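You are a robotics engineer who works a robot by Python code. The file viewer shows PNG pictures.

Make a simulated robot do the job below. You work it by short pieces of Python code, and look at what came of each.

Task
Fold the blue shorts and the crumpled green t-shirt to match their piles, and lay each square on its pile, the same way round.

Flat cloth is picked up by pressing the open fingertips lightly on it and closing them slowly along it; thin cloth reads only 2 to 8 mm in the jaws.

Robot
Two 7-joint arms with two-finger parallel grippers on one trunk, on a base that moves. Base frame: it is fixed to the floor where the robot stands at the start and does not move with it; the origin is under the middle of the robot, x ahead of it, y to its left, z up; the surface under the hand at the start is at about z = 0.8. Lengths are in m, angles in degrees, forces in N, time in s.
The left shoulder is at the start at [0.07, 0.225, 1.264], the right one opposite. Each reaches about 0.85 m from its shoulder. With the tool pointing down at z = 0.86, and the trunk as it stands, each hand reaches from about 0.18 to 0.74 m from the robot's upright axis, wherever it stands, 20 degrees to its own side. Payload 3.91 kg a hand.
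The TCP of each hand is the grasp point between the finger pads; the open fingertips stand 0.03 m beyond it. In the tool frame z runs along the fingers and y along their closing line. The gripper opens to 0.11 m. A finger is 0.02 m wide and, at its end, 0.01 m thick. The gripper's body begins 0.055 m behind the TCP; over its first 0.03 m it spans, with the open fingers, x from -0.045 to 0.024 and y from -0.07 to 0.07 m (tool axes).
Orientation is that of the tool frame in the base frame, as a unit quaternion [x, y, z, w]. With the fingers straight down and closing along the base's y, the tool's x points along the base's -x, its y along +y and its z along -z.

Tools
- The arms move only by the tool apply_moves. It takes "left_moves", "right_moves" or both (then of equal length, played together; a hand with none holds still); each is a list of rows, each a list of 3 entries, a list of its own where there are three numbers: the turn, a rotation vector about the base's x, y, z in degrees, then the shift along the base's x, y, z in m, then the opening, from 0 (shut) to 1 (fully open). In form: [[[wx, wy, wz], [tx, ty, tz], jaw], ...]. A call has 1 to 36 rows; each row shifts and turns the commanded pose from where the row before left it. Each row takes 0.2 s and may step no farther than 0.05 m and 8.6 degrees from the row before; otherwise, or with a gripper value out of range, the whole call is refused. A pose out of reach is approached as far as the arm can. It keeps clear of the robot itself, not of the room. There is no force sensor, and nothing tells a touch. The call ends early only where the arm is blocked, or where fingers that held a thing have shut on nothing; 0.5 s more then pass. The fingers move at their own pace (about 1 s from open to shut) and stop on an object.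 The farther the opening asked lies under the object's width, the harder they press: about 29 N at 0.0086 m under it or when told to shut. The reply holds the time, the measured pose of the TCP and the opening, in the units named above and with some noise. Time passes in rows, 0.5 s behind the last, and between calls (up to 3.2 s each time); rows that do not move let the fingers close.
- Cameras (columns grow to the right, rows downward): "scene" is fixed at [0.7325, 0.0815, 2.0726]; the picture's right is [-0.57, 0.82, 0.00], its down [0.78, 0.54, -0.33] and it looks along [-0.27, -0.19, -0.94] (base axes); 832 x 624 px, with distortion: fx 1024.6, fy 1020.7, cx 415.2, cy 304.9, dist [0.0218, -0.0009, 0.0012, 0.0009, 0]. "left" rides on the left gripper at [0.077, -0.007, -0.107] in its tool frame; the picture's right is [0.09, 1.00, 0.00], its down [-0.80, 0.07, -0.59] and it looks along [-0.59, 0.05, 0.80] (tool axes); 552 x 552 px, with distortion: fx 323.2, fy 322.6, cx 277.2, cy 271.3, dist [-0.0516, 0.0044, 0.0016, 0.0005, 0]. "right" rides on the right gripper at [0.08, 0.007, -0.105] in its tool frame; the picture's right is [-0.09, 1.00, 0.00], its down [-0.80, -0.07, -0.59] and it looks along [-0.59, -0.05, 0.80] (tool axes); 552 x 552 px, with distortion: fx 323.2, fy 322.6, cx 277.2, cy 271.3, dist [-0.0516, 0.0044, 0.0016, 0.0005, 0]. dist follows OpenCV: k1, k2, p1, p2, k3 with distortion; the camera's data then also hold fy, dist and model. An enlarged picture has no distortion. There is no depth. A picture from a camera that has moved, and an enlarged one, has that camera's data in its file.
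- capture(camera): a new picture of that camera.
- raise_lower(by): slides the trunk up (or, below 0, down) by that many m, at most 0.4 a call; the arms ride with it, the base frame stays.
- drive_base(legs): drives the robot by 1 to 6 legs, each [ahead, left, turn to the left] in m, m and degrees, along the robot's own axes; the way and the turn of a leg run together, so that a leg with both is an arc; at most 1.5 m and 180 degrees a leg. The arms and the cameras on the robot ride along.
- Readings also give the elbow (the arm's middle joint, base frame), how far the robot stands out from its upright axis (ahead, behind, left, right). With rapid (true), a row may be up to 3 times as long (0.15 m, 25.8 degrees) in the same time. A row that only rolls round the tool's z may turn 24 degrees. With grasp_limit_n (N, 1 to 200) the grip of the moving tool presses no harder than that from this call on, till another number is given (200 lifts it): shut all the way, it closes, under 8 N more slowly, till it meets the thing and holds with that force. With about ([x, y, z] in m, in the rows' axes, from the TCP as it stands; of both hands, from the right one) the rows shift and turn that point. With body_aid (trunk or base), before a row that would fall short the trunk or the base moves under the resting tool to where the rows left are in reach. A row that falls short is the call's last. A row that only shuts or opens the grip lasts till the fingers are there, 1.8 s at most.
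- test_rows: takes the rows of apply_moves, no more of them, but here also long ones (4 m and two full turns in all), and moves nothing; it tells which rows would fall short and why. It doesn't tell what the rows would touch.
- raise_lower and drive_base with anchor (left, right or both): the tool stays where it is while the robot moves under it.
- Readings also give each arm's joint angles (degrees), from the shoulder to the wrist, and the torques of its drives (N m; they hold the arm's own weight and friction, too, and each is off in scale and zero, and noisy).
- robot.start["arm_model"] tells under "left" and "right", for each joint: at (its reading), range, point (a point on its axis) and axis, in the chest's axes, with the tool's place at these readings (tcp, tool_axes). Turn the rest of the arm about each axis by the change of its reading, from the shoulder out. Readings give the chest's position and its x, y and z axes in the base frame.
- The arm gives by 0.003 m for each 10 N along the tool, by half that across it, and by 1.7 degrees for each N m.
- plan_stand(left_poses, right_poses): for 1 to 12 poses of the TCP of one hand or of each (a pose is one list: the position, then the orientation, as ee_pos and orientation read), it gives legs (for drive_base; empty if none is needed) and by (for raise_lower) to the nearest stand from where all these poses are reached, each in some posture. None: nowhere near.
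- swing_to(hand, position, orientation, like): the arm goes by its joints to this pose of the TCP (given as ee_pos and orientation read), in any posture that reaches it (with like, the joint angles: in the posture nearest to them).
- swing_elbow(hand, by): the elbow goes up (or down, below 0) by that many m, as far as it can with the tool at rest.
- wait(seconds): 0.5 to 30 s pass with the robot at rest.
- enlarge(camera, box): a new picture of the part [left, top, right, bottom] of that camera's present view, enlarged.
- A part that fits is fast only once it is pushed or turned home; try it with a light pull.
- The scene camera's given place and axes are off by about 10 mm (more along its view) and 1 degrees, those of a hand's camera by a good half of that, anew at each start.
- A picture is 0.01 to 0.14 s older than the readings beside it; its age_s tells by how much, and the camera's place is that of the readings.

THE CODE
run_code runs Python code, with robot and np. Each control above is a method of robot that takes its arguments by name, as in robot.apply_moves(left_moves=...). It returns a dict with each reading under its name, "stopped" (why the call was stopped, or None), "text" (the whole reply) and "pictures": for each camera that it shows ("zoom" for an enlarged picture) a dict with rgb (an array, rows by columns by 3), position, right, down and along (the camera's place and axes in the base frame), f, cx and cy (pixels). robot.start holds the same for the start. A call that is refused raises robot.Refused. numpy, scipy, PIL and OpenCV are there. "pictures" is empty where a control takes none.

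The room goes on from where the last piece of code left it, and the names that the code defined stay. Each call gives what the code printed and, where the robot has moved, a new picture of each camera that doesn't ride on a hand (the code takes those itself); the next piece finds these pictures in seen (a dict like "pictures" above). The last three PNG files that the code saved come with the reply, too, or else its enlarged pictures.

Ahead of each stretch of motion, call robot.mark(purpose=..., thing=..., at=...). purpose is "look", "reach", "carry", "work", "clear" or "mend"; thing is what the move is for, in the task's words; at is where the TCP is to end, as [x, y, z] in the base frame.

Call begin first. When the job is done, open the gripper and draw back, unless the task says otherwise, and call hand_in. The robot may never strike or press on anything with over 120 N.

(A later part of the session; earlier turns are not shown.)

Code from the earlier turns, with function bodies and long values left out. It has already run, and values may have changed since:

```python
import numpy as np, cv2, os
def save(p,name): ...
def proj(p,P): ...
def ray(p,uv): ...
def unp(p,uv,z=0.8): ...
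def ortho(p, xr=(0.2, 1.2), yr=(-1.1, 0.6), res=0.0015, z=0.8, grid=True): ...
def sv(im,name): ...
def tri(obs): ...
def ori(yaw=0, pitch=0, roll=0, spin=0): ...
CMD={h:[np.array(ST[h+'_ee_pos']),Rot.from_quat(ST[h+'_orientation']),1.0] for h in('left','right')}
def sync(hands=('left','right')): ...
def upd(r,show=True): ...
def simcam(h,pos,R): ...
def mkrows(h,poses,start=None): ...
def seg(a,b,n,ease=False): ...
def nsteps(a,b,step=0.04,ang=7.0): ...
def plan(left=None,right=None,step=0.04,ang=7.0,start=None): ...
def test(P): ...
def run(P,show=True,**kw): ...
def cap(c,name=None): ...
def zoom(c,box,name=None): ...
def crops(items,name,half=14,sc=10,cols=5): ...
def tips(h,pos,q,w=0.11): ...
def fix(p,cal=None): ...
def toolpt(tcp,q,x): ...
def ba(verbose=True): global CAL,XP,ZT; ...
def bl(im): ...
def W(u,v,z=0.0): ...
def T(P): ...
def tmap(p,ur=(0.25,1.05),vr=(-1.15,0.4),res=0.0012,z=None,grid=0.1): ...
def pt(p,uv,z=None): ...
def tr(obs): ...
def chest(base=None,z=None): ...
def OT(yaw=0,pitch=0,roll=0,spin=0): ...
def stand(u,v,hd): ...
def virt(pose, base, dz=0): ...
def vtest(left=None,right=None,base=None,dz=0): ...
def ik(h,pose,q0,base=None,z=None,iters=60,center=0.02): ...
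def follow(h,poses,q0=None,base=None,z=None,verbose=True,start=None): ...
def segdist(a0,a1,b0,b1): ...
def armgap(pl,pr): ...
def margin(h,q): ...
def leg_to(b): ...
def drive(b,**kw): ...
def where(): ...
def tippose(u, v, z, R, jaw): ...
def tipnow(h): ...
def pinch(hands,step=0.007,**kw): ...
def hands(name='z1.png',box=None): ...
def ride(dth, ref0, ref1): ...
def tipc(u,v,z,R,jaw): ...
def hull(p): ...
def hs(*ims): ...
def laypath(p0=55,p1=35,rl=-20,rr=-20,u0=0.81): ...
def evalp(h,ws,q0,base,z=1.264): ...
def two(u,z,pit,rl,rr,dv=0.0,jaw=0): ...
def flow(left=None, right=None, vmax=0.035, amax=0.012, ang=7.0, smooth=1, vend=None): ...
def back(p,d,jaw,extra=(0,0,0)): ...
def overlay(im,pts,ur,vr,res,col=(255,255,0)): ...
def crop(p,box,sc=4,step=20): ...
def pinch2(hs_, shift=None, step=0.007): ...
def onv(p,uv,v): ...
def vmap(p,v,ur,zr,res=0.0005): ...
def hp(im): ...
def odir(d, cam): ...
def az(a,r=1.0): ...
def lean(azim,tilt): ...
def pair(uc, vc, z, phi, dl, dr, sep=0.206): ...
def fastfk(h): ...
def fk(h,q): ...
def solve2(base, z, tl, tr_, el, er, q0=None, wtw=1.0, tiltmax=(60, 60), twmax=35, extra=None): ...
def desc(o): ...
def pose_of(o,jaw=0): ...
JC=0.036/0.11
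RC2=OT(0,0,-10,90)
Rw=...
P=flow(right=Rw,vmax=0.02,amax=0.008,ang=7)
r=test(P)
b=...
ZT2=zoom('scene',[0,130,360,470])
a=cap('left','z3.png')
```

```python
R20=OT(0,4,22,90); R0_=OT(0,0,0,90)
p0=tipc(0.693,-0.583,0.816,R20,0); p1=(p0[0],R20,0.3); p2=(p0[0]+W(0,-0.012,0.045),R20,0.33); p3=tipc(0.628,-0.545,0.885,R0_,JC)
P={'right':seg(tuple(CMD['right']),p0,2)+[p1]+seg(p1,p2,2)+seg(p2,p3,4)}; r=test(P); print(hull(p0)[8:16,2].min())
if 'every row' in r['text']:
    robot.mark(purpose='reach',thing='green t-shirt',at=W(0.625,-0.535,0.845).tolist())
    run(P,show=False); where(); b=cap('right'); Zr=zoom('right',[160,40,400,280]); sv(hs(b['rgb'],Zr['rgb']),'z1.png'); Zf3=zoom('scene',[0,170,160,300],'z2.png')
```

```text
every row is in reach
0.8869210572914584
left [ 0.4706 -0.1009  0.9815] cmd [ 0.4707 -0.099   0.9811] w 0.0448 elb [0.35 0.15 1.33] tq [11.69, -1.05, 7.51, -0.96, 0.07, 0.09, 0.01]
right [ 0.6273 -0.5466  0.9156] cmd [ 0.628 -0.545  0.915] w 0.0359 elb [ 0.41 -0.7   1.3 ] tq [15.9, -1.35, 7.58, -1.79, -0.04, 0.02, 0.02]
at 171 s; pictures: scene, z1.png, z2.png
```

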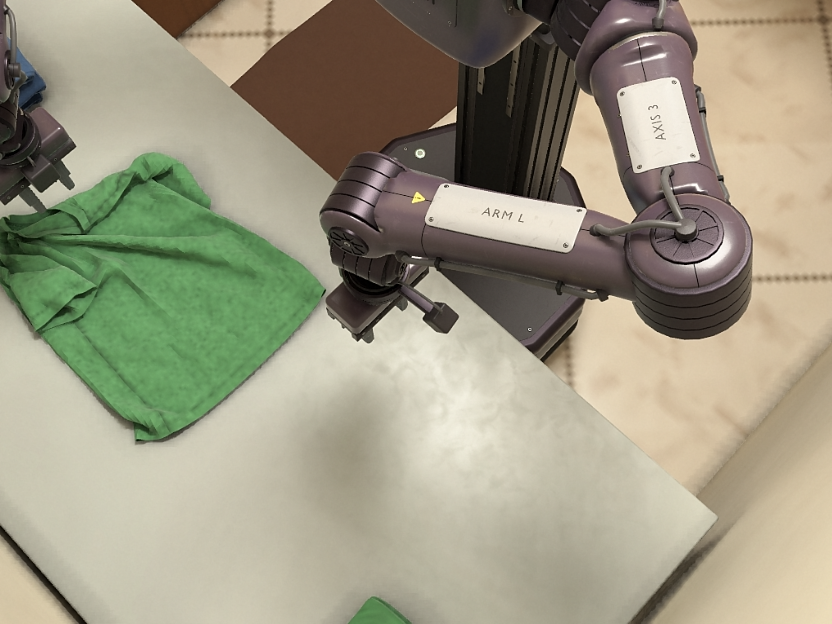

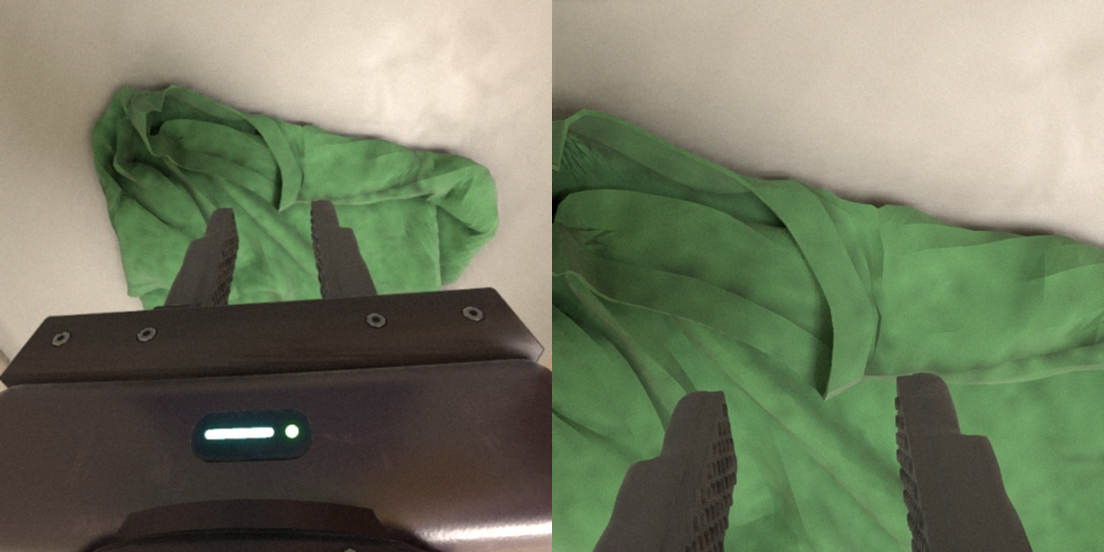

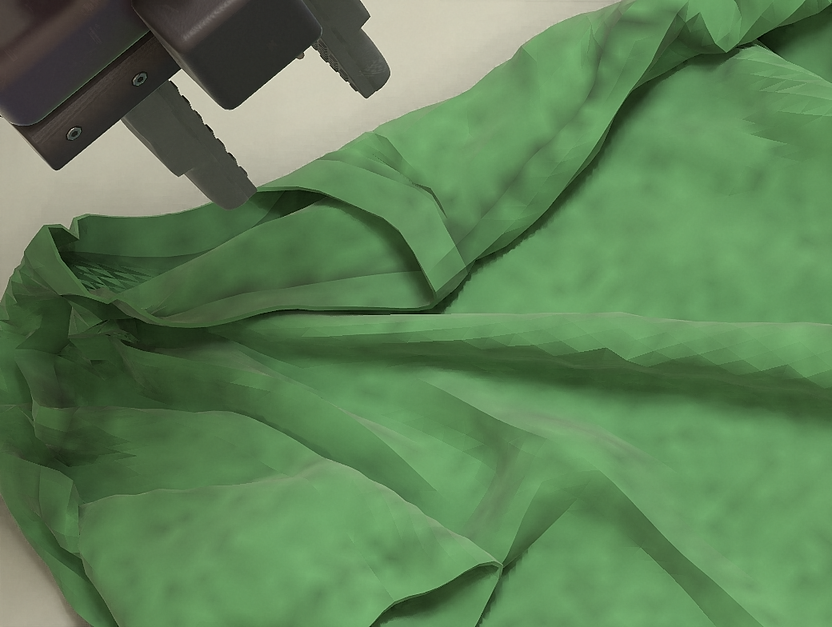

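```python
print('neck pt',tr([(Zr,(275,398)),(Zf3,(434,305))]),'band base',tr([(Zr,(315,376)),(Zf3,(466,266))]),'band arch',tr([(Zr,(327,315)),(Zf3,(446,208))]))
print('band inner',tr([(Zr,(268,290)),(Zf3,(398,232))]))
print('far neck',tr([(Zr,(18,272)),(Zf3,(65,294))]))
print('shoulder edge',tr([(Zr,(470,383)),(Zf3,(590,165))]))
```

```text
neck pt (array([ 0.6281, -0.5186,  0.8129]), [[-9.3, -0.1], [8.9, -6.5]]) band base (array([ 0.6141, -0.5235,  0.8095]), [[-8.3, 0.1], [7.5, -6.2]]) band arch (array([ 0.6078, -0.5428,  0.8077]), [[-3.8, 0.1], [3.2, -2.8]])
band inner (array([ 0.6237, -0.5503,  0.8022]), [[2.5, 0.1], [-2.4, 1.6]])
far neck (array([ 0.6948, -0.5754,  0.8411]), [[-32.2, -7.3], [29.2, -7.3]])
shoulder edge (array([ 0.5675, -0.5195,  0.8165]), [[-16.5, 2.0], [10.7, -14.4]])
at 171 s; pictures: none, as the robot has not moved
```

```python
RP=OT(0,0,-15,-90); JP=0.09/0.11; RS=OT(-3,0,-22,90); JS=0.055/0.11
Lw=[tippose(0.585,-0.255,0.86,RP,JP),tippose(0.585,-0.26,0.815,RP,JP),tippose(0.585,-0.26,0.7998,RP,JP)]
Rw=[tippose(0.595,-0.49,0.86,RS,JS),tippose(0.595,-0.478,0.825,RS,JS),tippose(0.595,-0.48,0.812,RS,JS)]
Rs=[tippose(0.594,-0.488,0.8048,RS,JS),tippose(0.589,-0.56,0.8048,RS,JS),tippose(0.585,-0.625,0.8048,RS,JS)]
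t=vtest(Lw+[Lw[-1]]*3,Rw+Rs); print(t)
a=follow('left',Lw); c=follow('right',Rw+Rs); print(armgap(a[-1][1],c[2][1]))
if 'every row' in t:
    robot.mark(purpose='work',thing='green t-shirt',at=Rs[-1][0].tolist())
    run(plan(Lw,Rw,step=[0.04,0.025,0.008]),show=False); print(tipnow('left'),tipnow('right'))
    run(plan(right=Rs[:2],step=[0.006,0.012]),show=False); print(tipnow('right')); b=cap('right'); Z=zoom('scene',[0,130,300,400]); sv(hs(b['rgb'],Z['rgb']),'z1.png')
```

```text
every row is in reach
   left [ 0.59 -0.26  0.89] err 0.000 0.0 worst 0.000 [  91.   24. -114.   88.  -53.    8.   66.] elb [0.44 0.03 1.26] j5 [ 0.58 -0.19  1.15]
   left [ 0.59 -0.26  0.85] err 0.000 0.0 worst 0.000 [  86.   21. -116.   83.  -49.    6.   63.] elb [0.45 0.02 1.24] j5 [ 0.58 -0.2   1.1 ]
   left [ 0.59 -0.26  0.83] err 0.000 0.0 worst 0.000 [  84.   20. -116.   81.  -48.    6.   62.] elb [0.45 0.02 1.23] j5 [ 0.58 -0.2   1.09]
   right [ 0.6  -0.49  0.89] err 0.000 0.0 worst 0.000 [  95.   16. -125.   80.  -78.    2.   66.] elb [ 0.46 -0.59  1.28] j5 [ 0.6  -0.39  1.14]
   right [ 0.6  -0.48  0.86] err 0.000 0.0 worst 0.000 [  91.   12. -126.   75.  -76.    1.   66.] elb [ 0.46 -0.57  1.26] j5 [ 0.6  -0.38  1.1 ]
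   right [ 0.6  -0.48  0.84] err 0.000 0.0 worst 0.000 [  89.   12. -126.   73.  -75.    0.   66.] elb [ 0.46 -0.57  1.25] j5 [ 0.6  -0.38  1.09]
   right [ 0.59 -0.49  0.84] err 0.000 0.0 worst 0.000 [  88.   13. -127.   73.  -74.   -1.   65.] elb [ 0.46 -0.57  1.25] j5 [ 0.6  -0.39  1.08]
   right [ 0.59 -0.56  0.84] err 0.000 0.0 worst 0.000 [  90.   24. -129.   79.  -71.   -4.   60.] elb [ 0.44 -0.63  1.26] j5 [ 0.6  -0.46  1.08]
   right [ 0.59 -0.62  0.84] err 0.000 0.0 worst 0.000 [  92.   33. -131.   81.  -68.   -6.   53.] elb [ 0.42 -0.67  1.26] j5 [ 0.6  -0.53  1.08]
0.17906044035369376
[ 0.5857 -0.2622  0.8023] [ 0.5947 -0.4811  0.8126]
[ 0.5886 -0.5617  0.8048]
at 176 s; pictures: scene, z1.png
```

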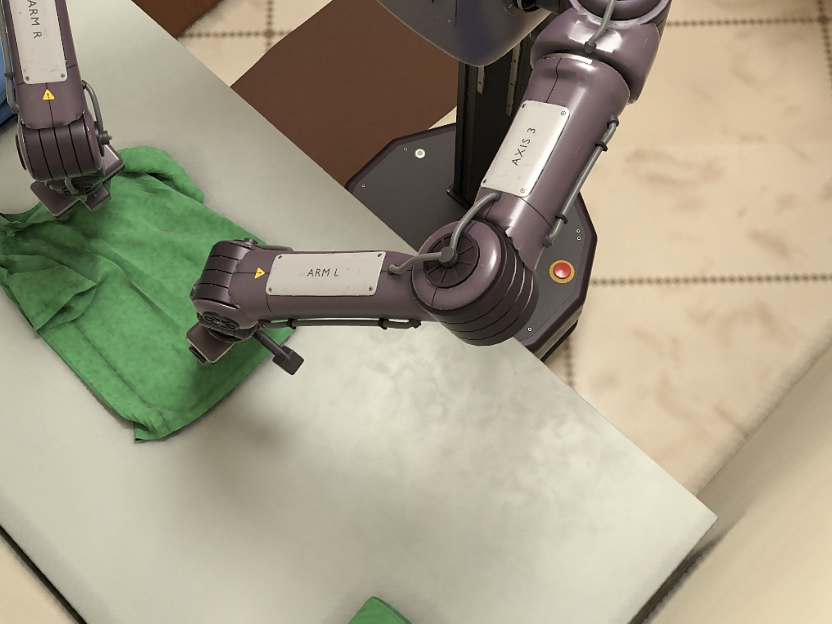

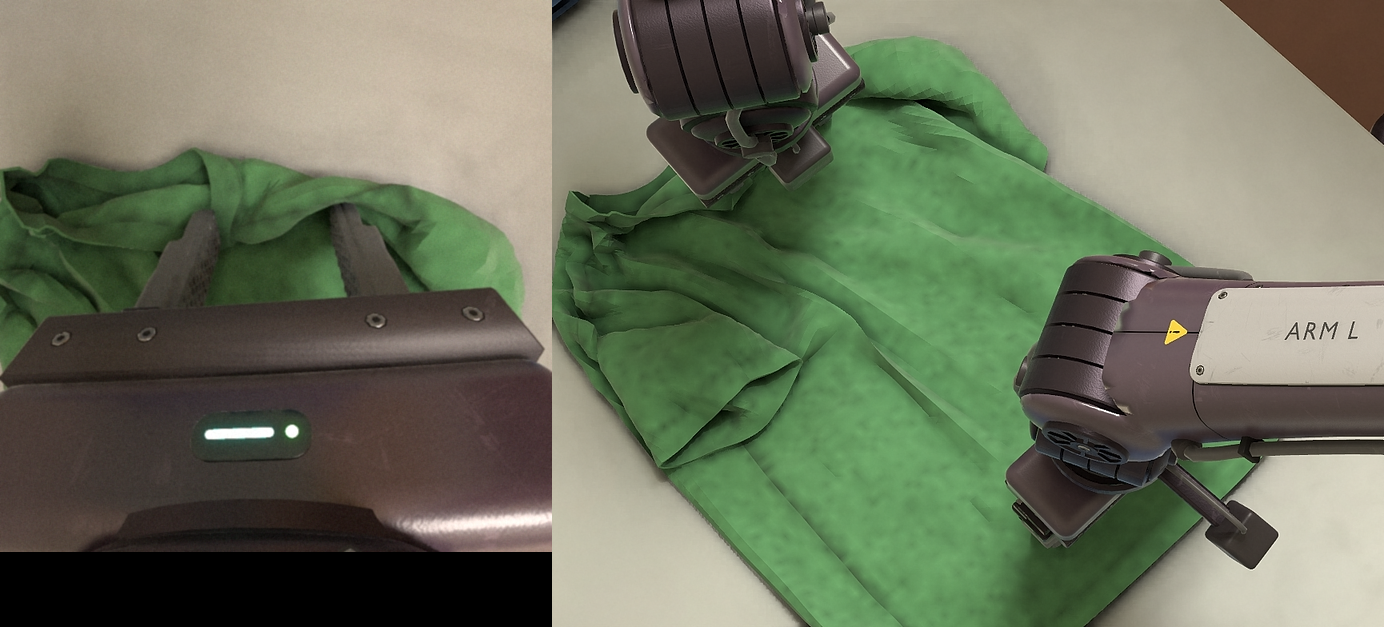

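```python
run(plan(right=[tippose(0.584,-0.64,0.8048,RS,JS)],step=0.012),show=False); b1=cap('right')
run(plan(right=[tippose(0.584,-0.648,0.83,RS,JS),tippose(0.56,-0.62,0.90,OT(-3,0,-5,90),JS)],step=0.03),show=False); where()
b=cap('right'); sv(hs(b1['rgb'],b['rgb']),'z1.png'); Z=zoom('scene',[0,100,260,360],'z2.png')
```

```text
left [ 0.5858 -0.264   0.8336] cmd [ 0.585  -0.2609  0.8311] w 0.0899 elb [0.44 0.01 1.23] tq [14.71, -0.6, 6.55, -0.35, 0.31, 0.0, -0.06]
right [ 0.5596 -0.6284  0.931 ] cmd [ 0.5597 -0.6263  0.9307] w 0.0549 elb [ 0.34 -0.76  1.3 ] tq [12.75, -1.03, 8.35, -0.13, -0.15, -0.1, 0.16]
at 179 s; pictures: scene, z1.png, z2.png
```

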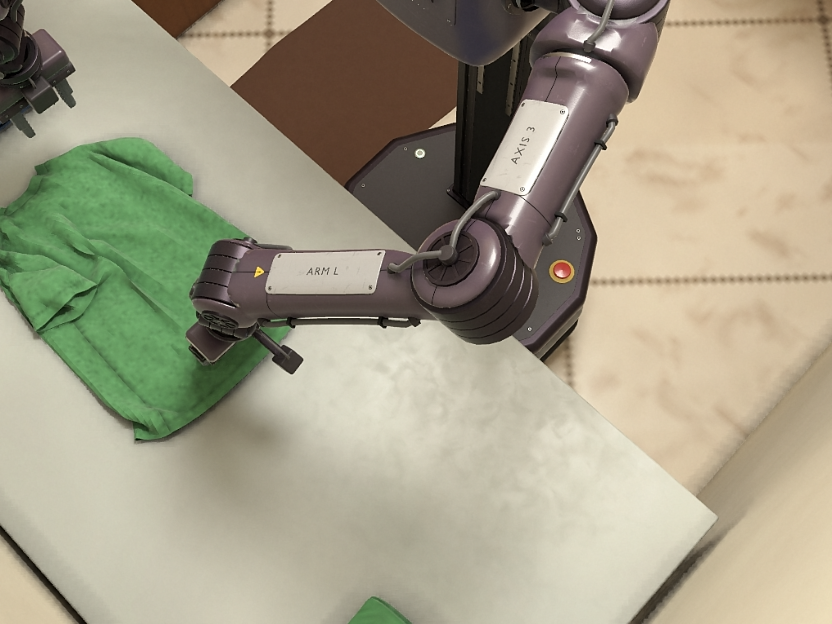

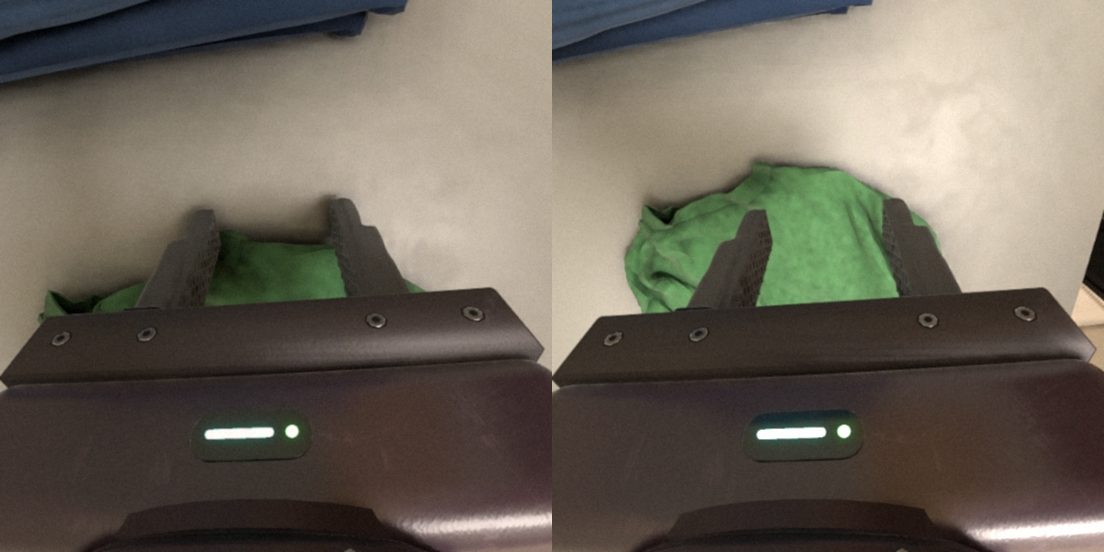

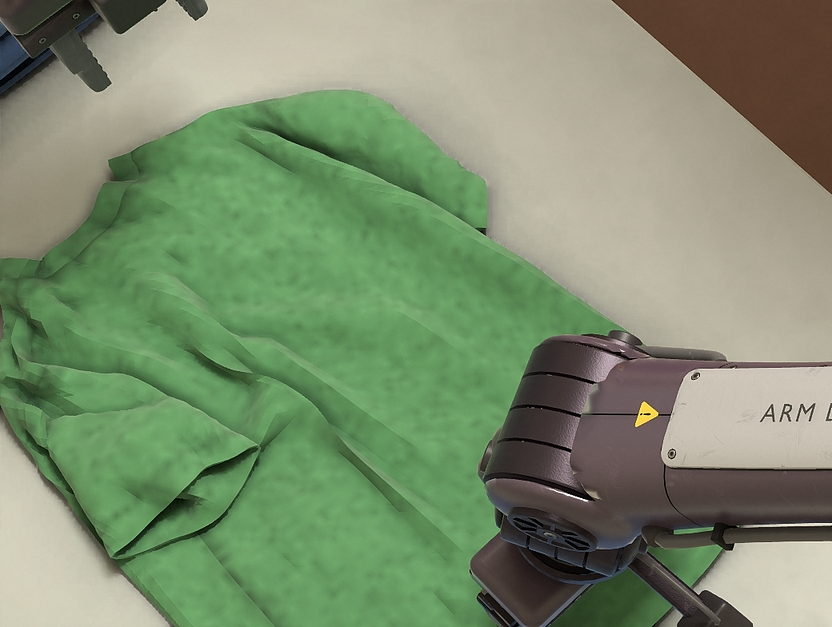

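```python
Zh=zoom('scene',[85,360,215,455],'z1.png')
ZT3=zoom('scene',[0,120,340,460]); sv(tmap(ZT3,ur=(0.38,0.85),vr=(-0.68,-0.16),res=0.0006,z=0.808,grid=0.05),'z2.png')
b=cap('right'); a=cap('left'); Zr=zoom('right',[60,150,260,350]); sv(hs(a['rgb'],Zr['rgb']),'z3.png')
```

```text
at 179 s; pictures: z1.png, z2.png, z3.png
```

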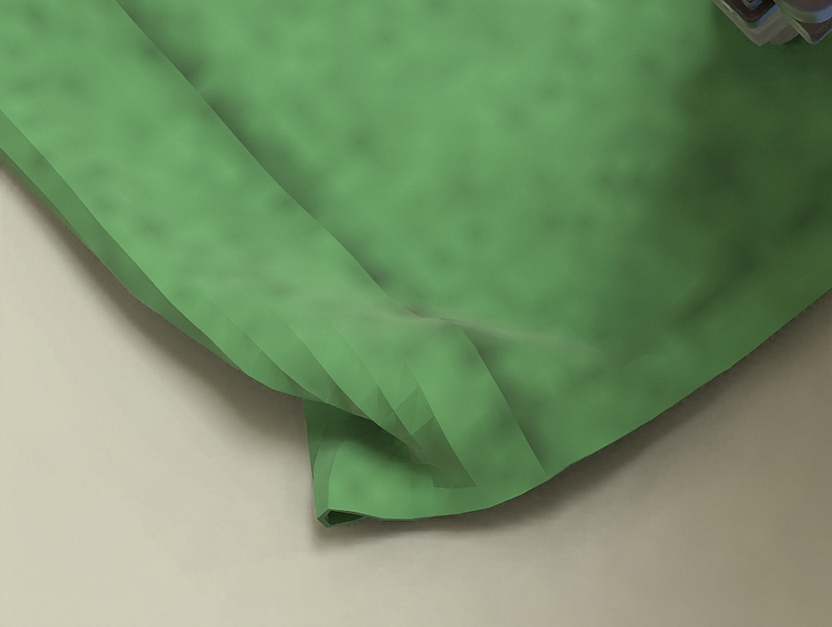

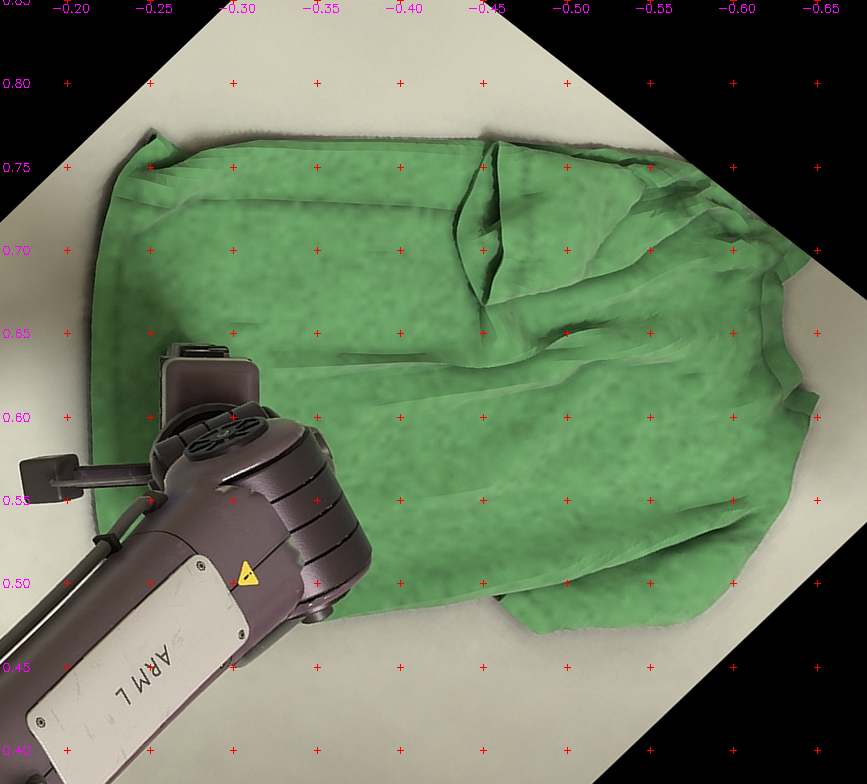

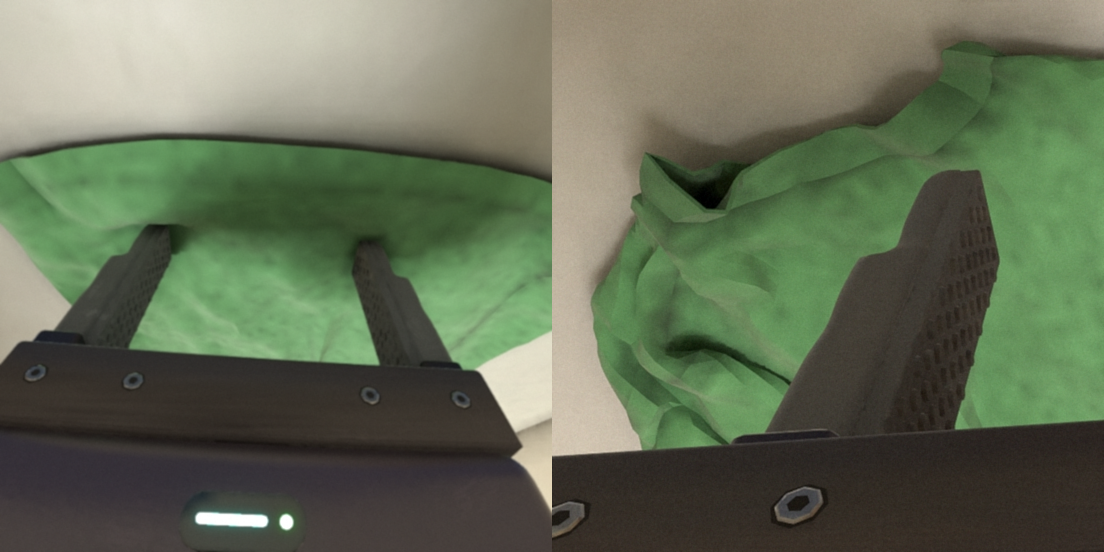

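```python
JN=0.032/0.11; JF=0.04/0.11
RLn=OT(0,0,-32,-90); RRf=OT(20,0,15,90)
Lw=[tippose(0.585,-0.265,0.86,RP,JP),tippose(0.478,-0.50,0.875,RLn,JN)]
Rw=[tippose(0.60,-0.60,0.90,OT(5,0,5,90),JS),tippose(0.69,-0.49,0.885,RRf,JF)]
Lx=[tippose(0.478,-0.515,0.801,RLn,JN),tippose(0.425,-0.545,0.835,RLn,0)]; Rx=[tippose(0.69,-0.48,0.812,RRf,JF),tippose(0.875,-0.545,0.84,OT(0,42,5,90),0)]
t=vtest(Lw+Lx,Rw+Rx); print(t); a=follow('left',Lw+Lx); c=follow('right',Rw+Rx); print([float(round(armgap(x[1],y[1]),3)) for x,y in zip(a,c)])
if 'every row' in t:
    robot.mark(purpose='reach',thing='green t-shirt',at=Rx[0][0].tolist())
    run(flow(Lw,Rw,vmax=0.04,amax=0.02,ang=8),show=False); where(); a,b=hands()
    Zl=zoom('left',[150,60,390,300]); Zr=zoom('right',[160,40,400,280]); sv(hs(Zl['rgb'],Zr['rgb']),'z2.png')
```

```text
every row is in reach
   left [ 0.59 -0.27  0.89] err 0.000 0.0 worst 0.000 [  91.   22. -114.   87.  -53.    8.   66.] elb [0.44 0.03 1.26] j5 [ 0.58 -0.2   1.15]
   left [ 0.48 -0.49  0.91] err 0.000 0.0 worst 0.000 [  79.    3. -104.   88.  -43.   -6.   80.] elb [ 0.45 -0.08  1.2 ] j5 [ 0.49 -0.35  1.13]
   left [ 0.48 -0.51  0.83] err 0.000 0.0 worst 0.000 [  71.   -3. -109.   76.  -36.   -6.   73.] elb [ 0.44 -0.1   1.16] j5 [ 0.49 -0.36  1.05]
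   left [ 0.43 -0.54  0.87] err 0.000 0.0 worst 0.000 [  72.   -6. -106.   83.  -41.  -13.   80.] elb [ 0.44 -0.12  1.17] j5 [ 0.44 -0.39  1.09]
   right [ 0.6  -0.59  0.93] err 0.000 0.0 worst 0.000 [ 100.   51. -118.   89.  -67.   11.   33.] elb [ 0.36 -0.75  1.29] j5 [ 0.59 -0.61  1.19]
   right [ 0.69 -0.49  0.92] err 0.000 0.0 worst 0.000 [  92.   24. -118.   56.  -64.   31.   16.] elb [ 0.44 -0.63  1.27] j5 [ 0.69 -0.52  1.17]
   right [ 0.69 -0.48  0.84] err 0.000 0.0 worst 0.000 [  83.   18. -119.   46.  -58.   31.   15.] elb [ 0.45 -0.6   1.22] j5 [ 0.69 -0.51  1.1 ]
   right [ 0.85 -0.54  0.86] err 0.000 0.0 worst 0.000 [  75.   25. -108.   43.  -22.   -4.   22.] elb [ 0.43 -0.63  1.19] j5 [ 0.68 -0.57  1.06]
[0.33, 0.212, 0.212, 0.226]
left [ 0.4779 -0.4929  0.905 ] cmd [ 0.478  -0.4917  0.9052] w 0.0321 elb [ 0.46 -0.08  1.21] tq [14.77, -0.87, 9.46, 1.1, 1.13, 0.16, -0.06]
right [ 0.6896 -0.4912  0.9166] cmd [ 0.6897 -0.4891  0.9163] w 0.0397 elb [ 0.44 -0.64  1.28] tq [18.56, -0.1, 6.74, -2.57, 0.09, 0.15, 0.07]
at 183 s; pictures: scene, z1.png, z2.png
```

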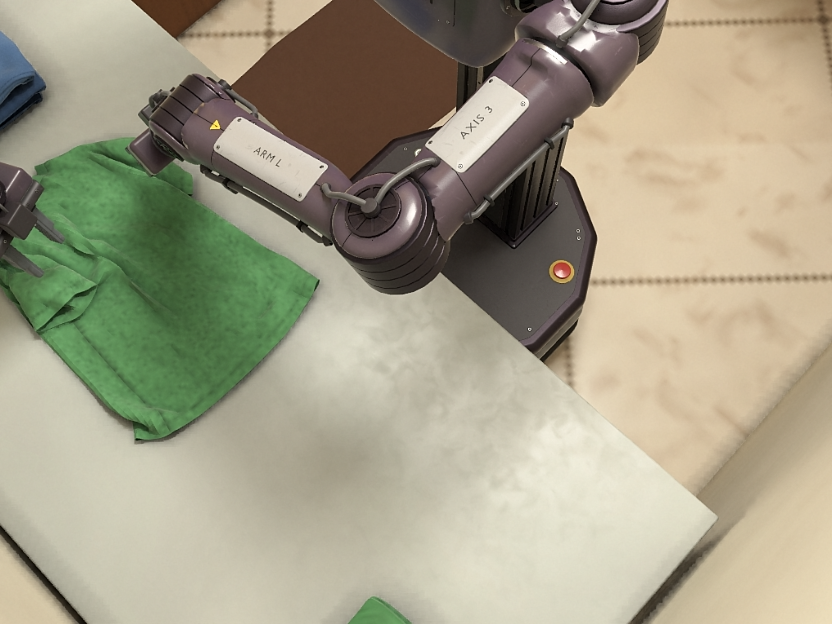

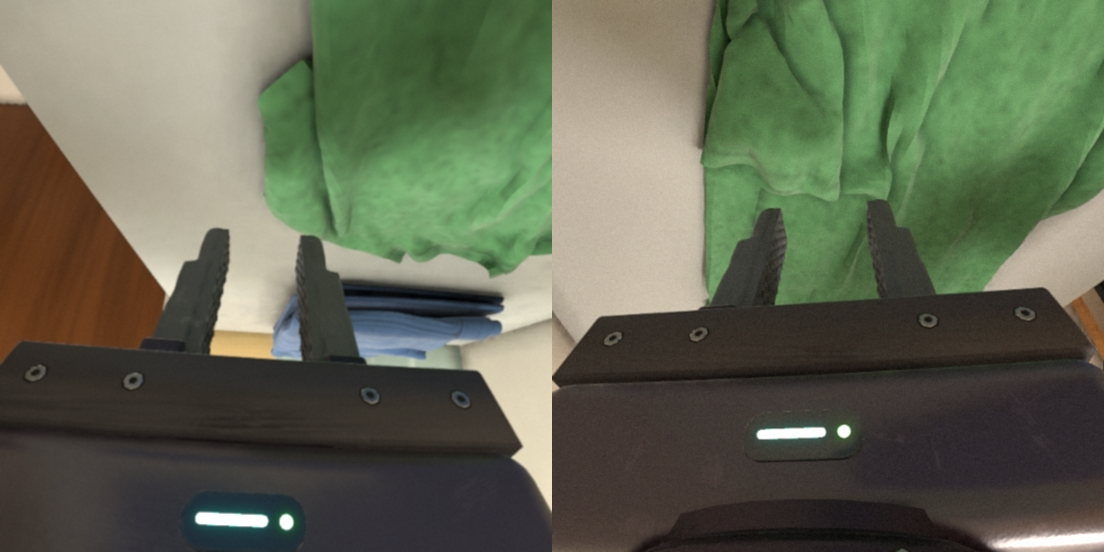

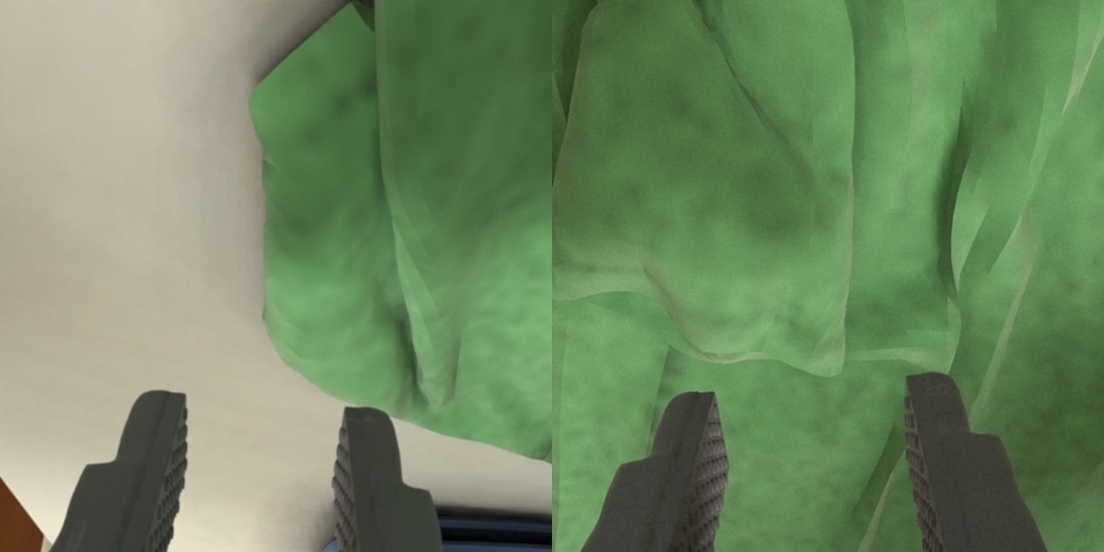

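```python
where()
```

```text
left [ 0.4779 -0.4929  0.905 ] cmd [ 0.478  -0.4917  0.9052] w 0.0321 elb [ 0.46 -0.08  1.21] tq [14.77, -0.87, 9.46, 1.1, 1.13, 0.16, -0.06]
right [ 0.6896 -0.4912  0.9166] cmd [ 0.6897 -0.4891  0.9163] w 0.0397 elb [ 0.44 -0.64  1.28] tq [18.56, -0.1, 6.74, -2.57, 0.09, 0.15, 0.07]
at 183 s; pictures: none, as the robot has not moved
```

```python
a,b=hands('z1.png')
sc=cap('scene')
sv(tmap(sc,(0.33,0.97),(-0.75,0.0),0.001,grid=0.1),'z2.png')
save(sc,'z3.png')
```

```text
at 183 s; pictures: z1.png, z2.png, z3.png
```

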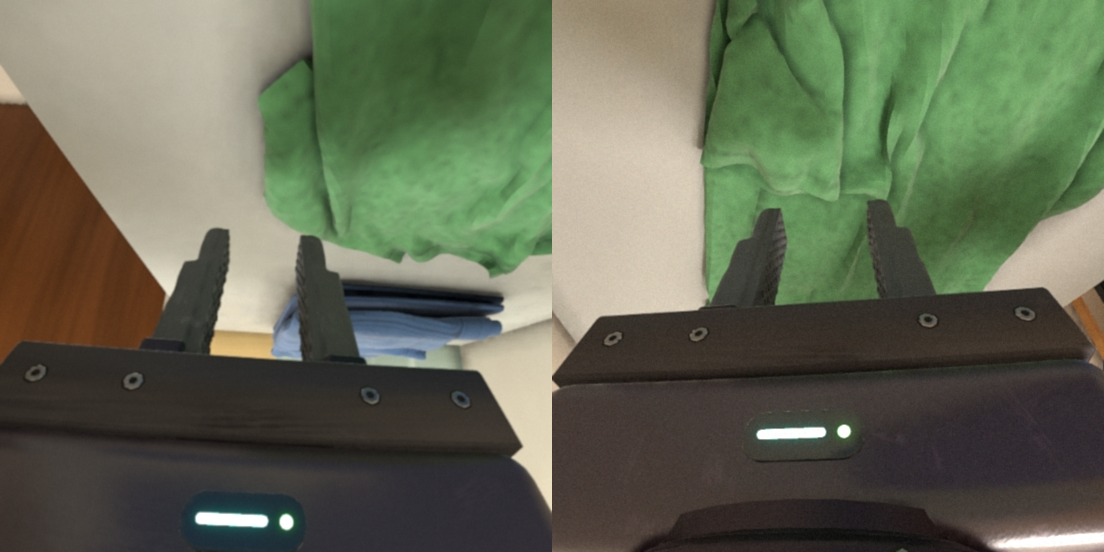

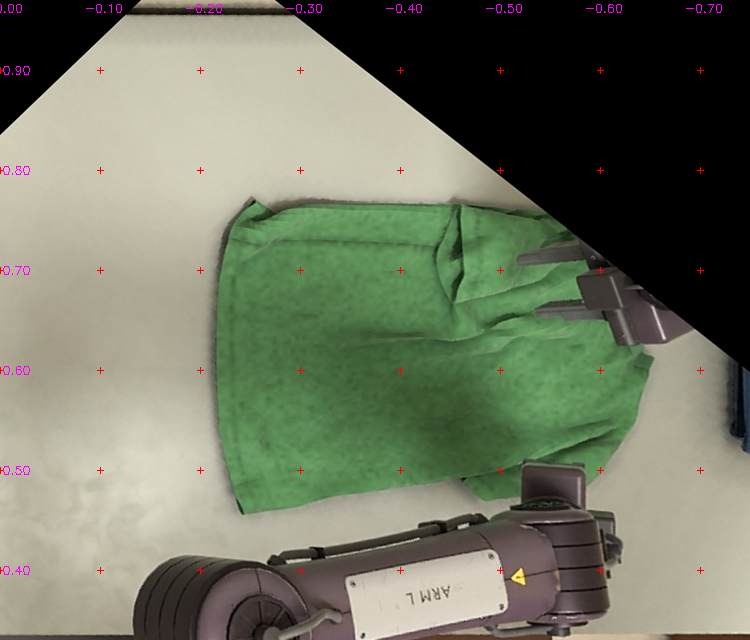

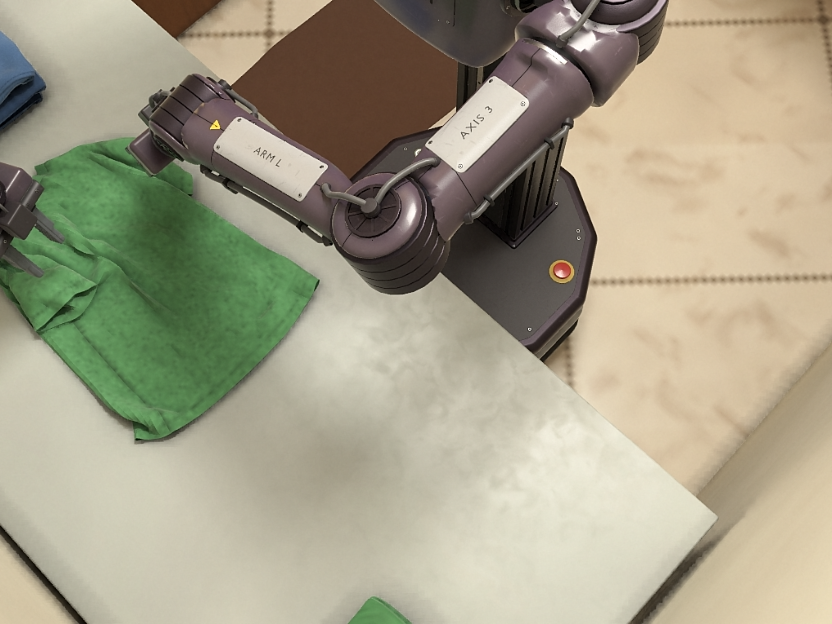

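```python
Zs=zoom('scene',[0,190,190,380],'z1.png')
Zr=zoom('right',[130,0,370,240]); Zl=zoom('left',[190,30,430,270])
sv(np.hstack([Zl['rgb'],Zr['rgb']]),'z2.png')
print(Zs['rgb'].shape,Zr['rgb'].shape)
im1=tmap(b,(0.56,0.82),(-0.68,-0.38),0.0005,z=0.82,grid=0.02)
im2=tmap(a,(0.40,0.66),(-0.68,-0.38),0.0005,z=0.805,grid=0.02)
sv(hs(im2,im1),'z3.png')
```

```text
(627, 832, 3) (552, 552, 3)
at 183 s; pictures: z1.png, z2.png, z3.png
```

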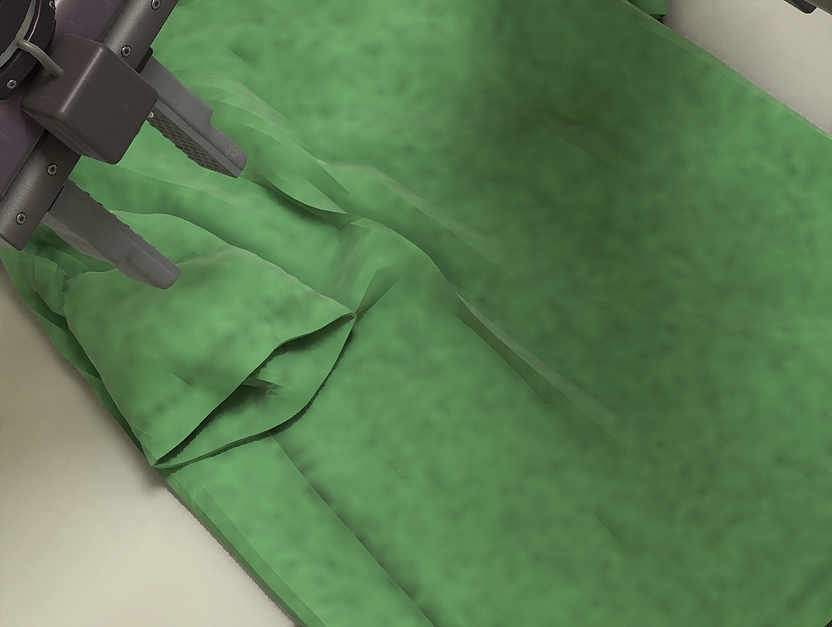

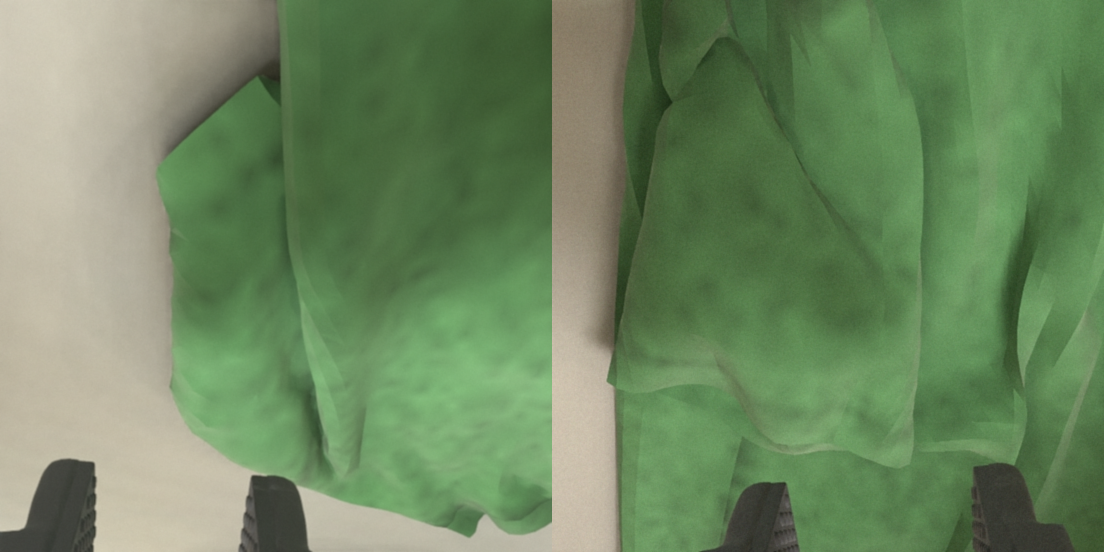

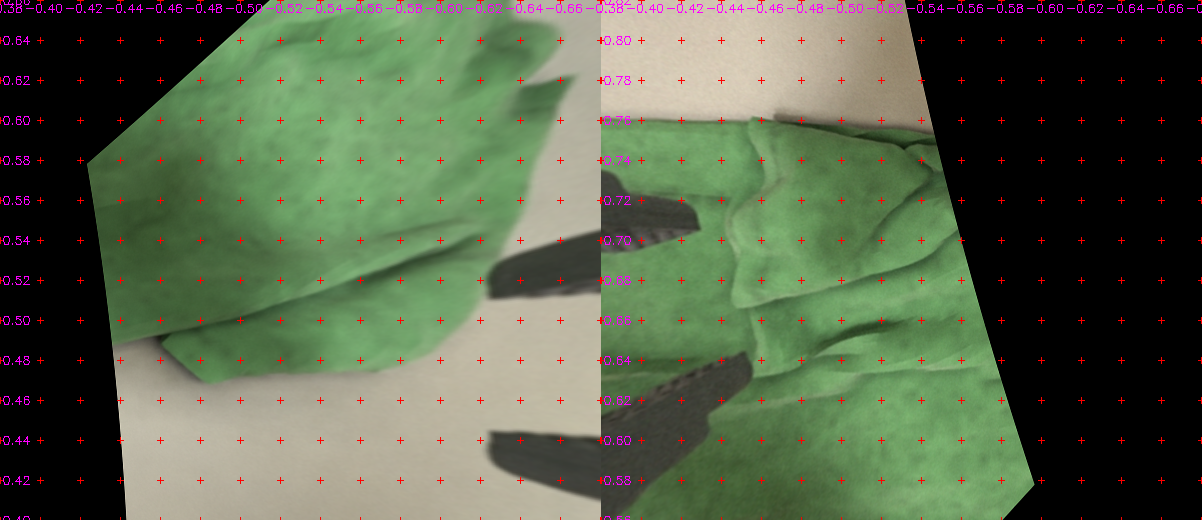

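```python
for nm,p,q in [('top corner',(355,316),(356,465)),('underarm',(156,466),(57,382)),('kink',(280,345),(215,445)),('wr',(420,248),(465,460)),('apex',(65,280),(170,38)),('seam',(274,436),(190,438)),('wr2',(350,214),(468,320))]:
    print(nm,tr([(Zs,p),(Zr,q)]))
print(tipnow('left'),tipnow('right'))
print(RRf.as_matrix().round(2))
for z in (0.81,0.82,0.83):
    print(z,pt(Zr,[(356,465),(365,380),(368,280),(368,150),(340,70)],z)[:,:2].tolist())
```

```text
top corner (array([ 0.6666, -0.4445,  0.817 ]), [[2.0, -2.8], [-4.0, -0.5]])
underarm (array([ 0.7633, -0.4525,  0.8162]), [[2.4, -1.4], [-3.7, -1.0]])
kink (array([ 0.7051, -0.4503,  0.8285]), [[-15.3, 13.6], [25.4, 5.3]])
wr (array([ 0.6286, -0.4514,  0.8112]), [[1.7, -3.3], [-4.3, -0.4]])
apex (array([ 0.7379, -0.5437,  0.813 ]), [[4.0, -2.6], [-8.7, -3.7]])
seam (array([ 0.7225, -0.4335,  0.8061]), [[2.1, -1.8], [-3.2, -0.7]])
wr2 (array([ 0.64  , -0.4919,  0.7944]), [[-1.0, 1.8], [2.7, 0.2]])
[ 0.4779 -0.5011  0.8748] [ 0.6898 -0.4919  0.8853]
[[ 0.17 -0.98 -0.05]
 [-0.95 -0.18  0.25]
 [-0.26  0.   -0.97]]
0.81 [[0.6634, -0.4392], [0.6701, -0.4725], [0.6785, -0.503], [0.6879, -0.5334], [0.6987, -0.5469]]
0.82 [[0.6661, -0.4469], [0.6725, -0.4785], [0.6804, -0.5074], [0.6893, -0.5364], [0.6996, -0.5492]]
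0.83 [[0.6687, -0.4547], [0.6748, -0.4845], [0.6823, -0.5119], [0.6907, -0.5393], [0.7005, -0.5514]]
at 183 s; pictures: none, as the robot has not moved
```

```python
gl=tippose(0.479,-0.513,0.801,RLn,JN); gr=tippose(0.684,-0.466,0.812,RRf,JF)
print(JN,JF)
al=(gl[0]+[0,0,0.022],gl[1],gl[2]); ar=(gr[0]+[0,0,0.03],gr[1],gr[2])
P=flow(left=[al,gl],right=[ar,gr],vmax=0.025,amax=0.012,vend=0.007)
print(len(P['left']))
robot.mark(purpose='reach',thing='green t-shirt',at=gl[0].tolist())
run(P); print(tipnow('left'),tipnow('right'))
a,b=hands('z1.png',[150,100,400,350])
```

```text
0.2909090909090909 0.36363636363636365
6
t 184.1 stopped None base [0.0412, -0.306, -9.2] chest [0.0441, -0.3129, 1.2646]
  left [0.3872, -0.5795, 0.834] [0.734, 0.619, -0.211, 0.181] w 0.0321 q [73.8, -2.2, -111.6, 78.7, -34.3, -5.9, 76.1] elb [0.421, -0.177, 1.174]
  right [0.5944, -0.5748, 0.8435] [0.761, -0.635, -0.104, -0.085] w 0.0397 q [85.2, 20.1, -120.6, 52.5, -55.5, 29.6, 19.9] elb [0.339, -0.677, 1.23]
[ 0.4796 -0.5143  0.8038] [ 0.683  -0.467   0.8122]
at 184 s; pictures: scene, z1.png
```

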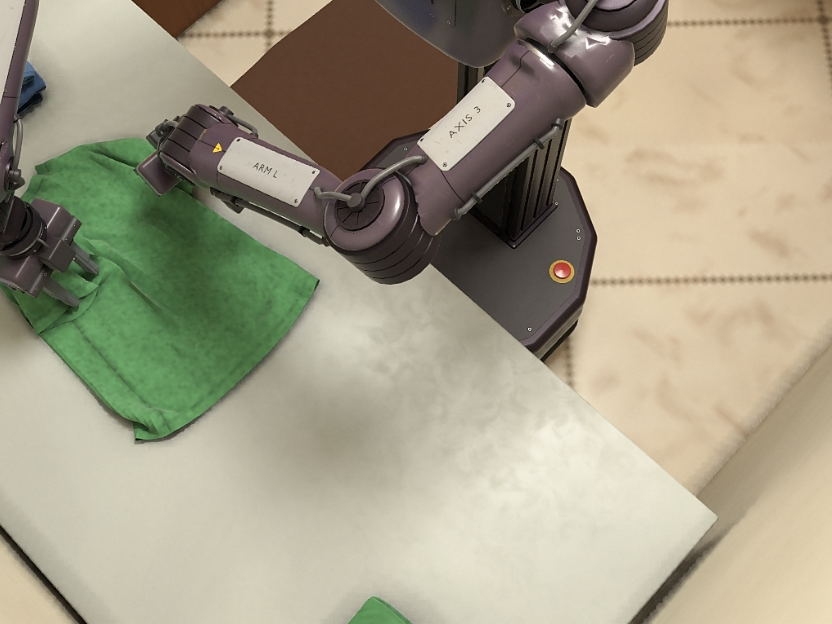

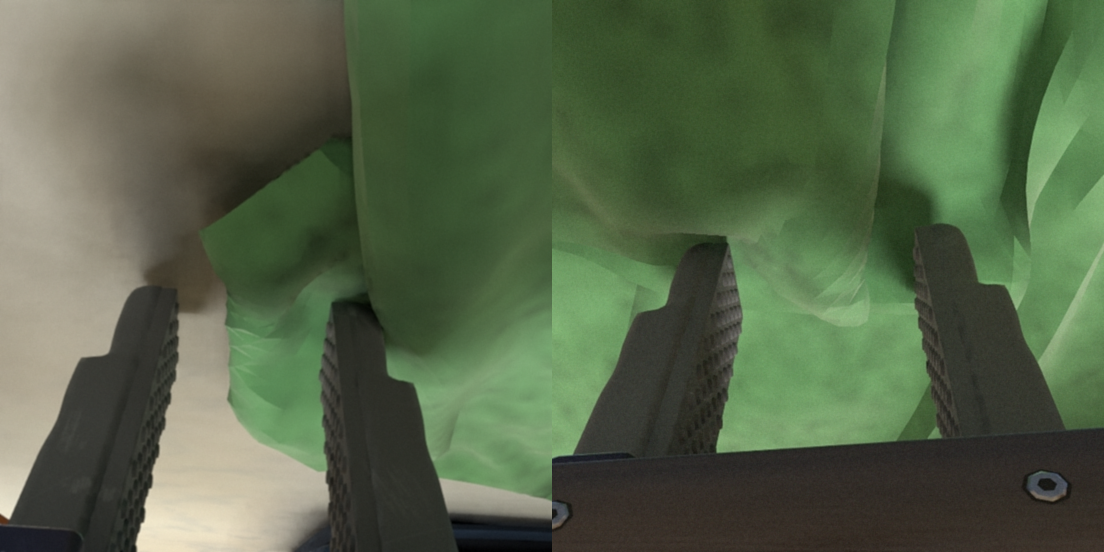

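```python
robot.mark(purpose='work',thing='green t-shirt',at=CMD['left'][0].tolist())
pinch2(['left','right'],shift={'left':(-0.002,0.002,0),'right':(0.002,-0.004,0)})
where()
a,b=hands('z1.png',[150,100,400,350])
```

```text
left [ 0.4786 -0.5043  0.8341] cmd [ 0.477  -0.5027  0.8312] w 0.0021 elb [ 0.45 -0.1   1.17] tq [11.08, -2.04, 4.96, 1.31, -0.2, 0.24, -0.01]
right [ 0.6852 -0.4709  0.8439] cmd [ 0.6857 -0.4691  0.8433] w 0.004 elb [ 0.45 -0.61  1.23] tq [18.58, 0.27, 5.68, -2.55, 0.1, 0.1, 0.09]
at 190 s; pictures: scene, z1.png
```

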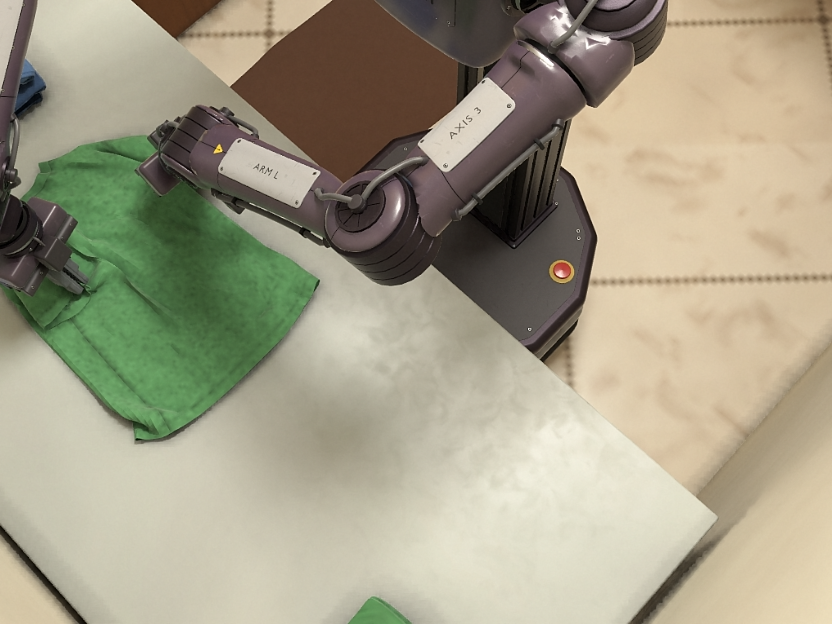

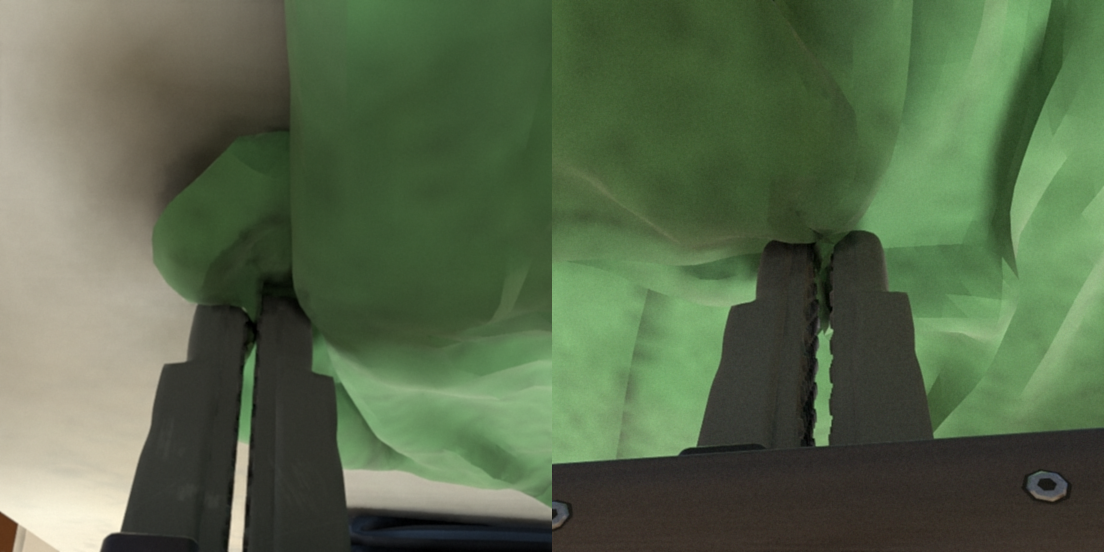

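```python
R1=OT(14,10,12,90); R2=OT(8,24,8,90)
L=[tippose(0.470,-0.514,0.822,RLn,0),tippose(0.46,-0.52,0.835,RLn,0),tippose(0.45,-0.525,0.84,RLn,0)]
R=[tippose(0.695,-0.475,0.85,RRf,0),tippose(0.74,-0.495,0.885,R1,0),tippose(0.80,-0.52,0.885,R2,0)]
P=flow(left=L,right=R,vmax=0.025,amax=0.01)
test(P)
robot.mark(purpose='work',thing='green t-shirt',at=R[-1][0].tolist())
run(P); where()
a,b=hands('z1.png')
sc=cap('scene'); sv(tmap(sc,(0.33,0.97),(-0.75,0.0),0.001,grid=0.1),'z2.png')
```

```text
every row is in reach
t 192.3 stopped None base [0.0412, -0.306, -9.2] chest [0.0448, -0.3138, 1.2654]
  left [0.3566, -0.5858, 0.8695] [0.736, 0.619, -0.211, 0.175] w 0.0021 q [75.9, -2.3, -107.9, 85.6, -39.3, -9.7, 81.2] elb [0.424, -0.179, 1.187]
  right [0.6877, -0.6433, 0.9133] [0.691, -0.689, 0.1, -0.193] w 0.0038 q [89.8, 31.2, -114.8, 60.5, -42.3, 8.6, 26.6] elb [0.31, -0.726, 1.256]
left [ 0.4503 -0.5172  0.8695] cmd [ 0.45   -0.5167  0.8702] w 0.0021 elb [ 0.45 -0.1   1.19] tq [13.04, -2.77, 9.68, 0.98, 0.99, 0.13, -0.03]
right [ 0.7864 -0.5181  0.9133] cmd [ 0.7869 -0.5171  0.9133] w 0.0038 elb [ 0.43 -0.66  1.26] tq [18.83, 1.31, 7.39, -1.82, 0.87, -0.3, 0.12]
at 193 s; pictures: scene, z1.png, z2.png
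```

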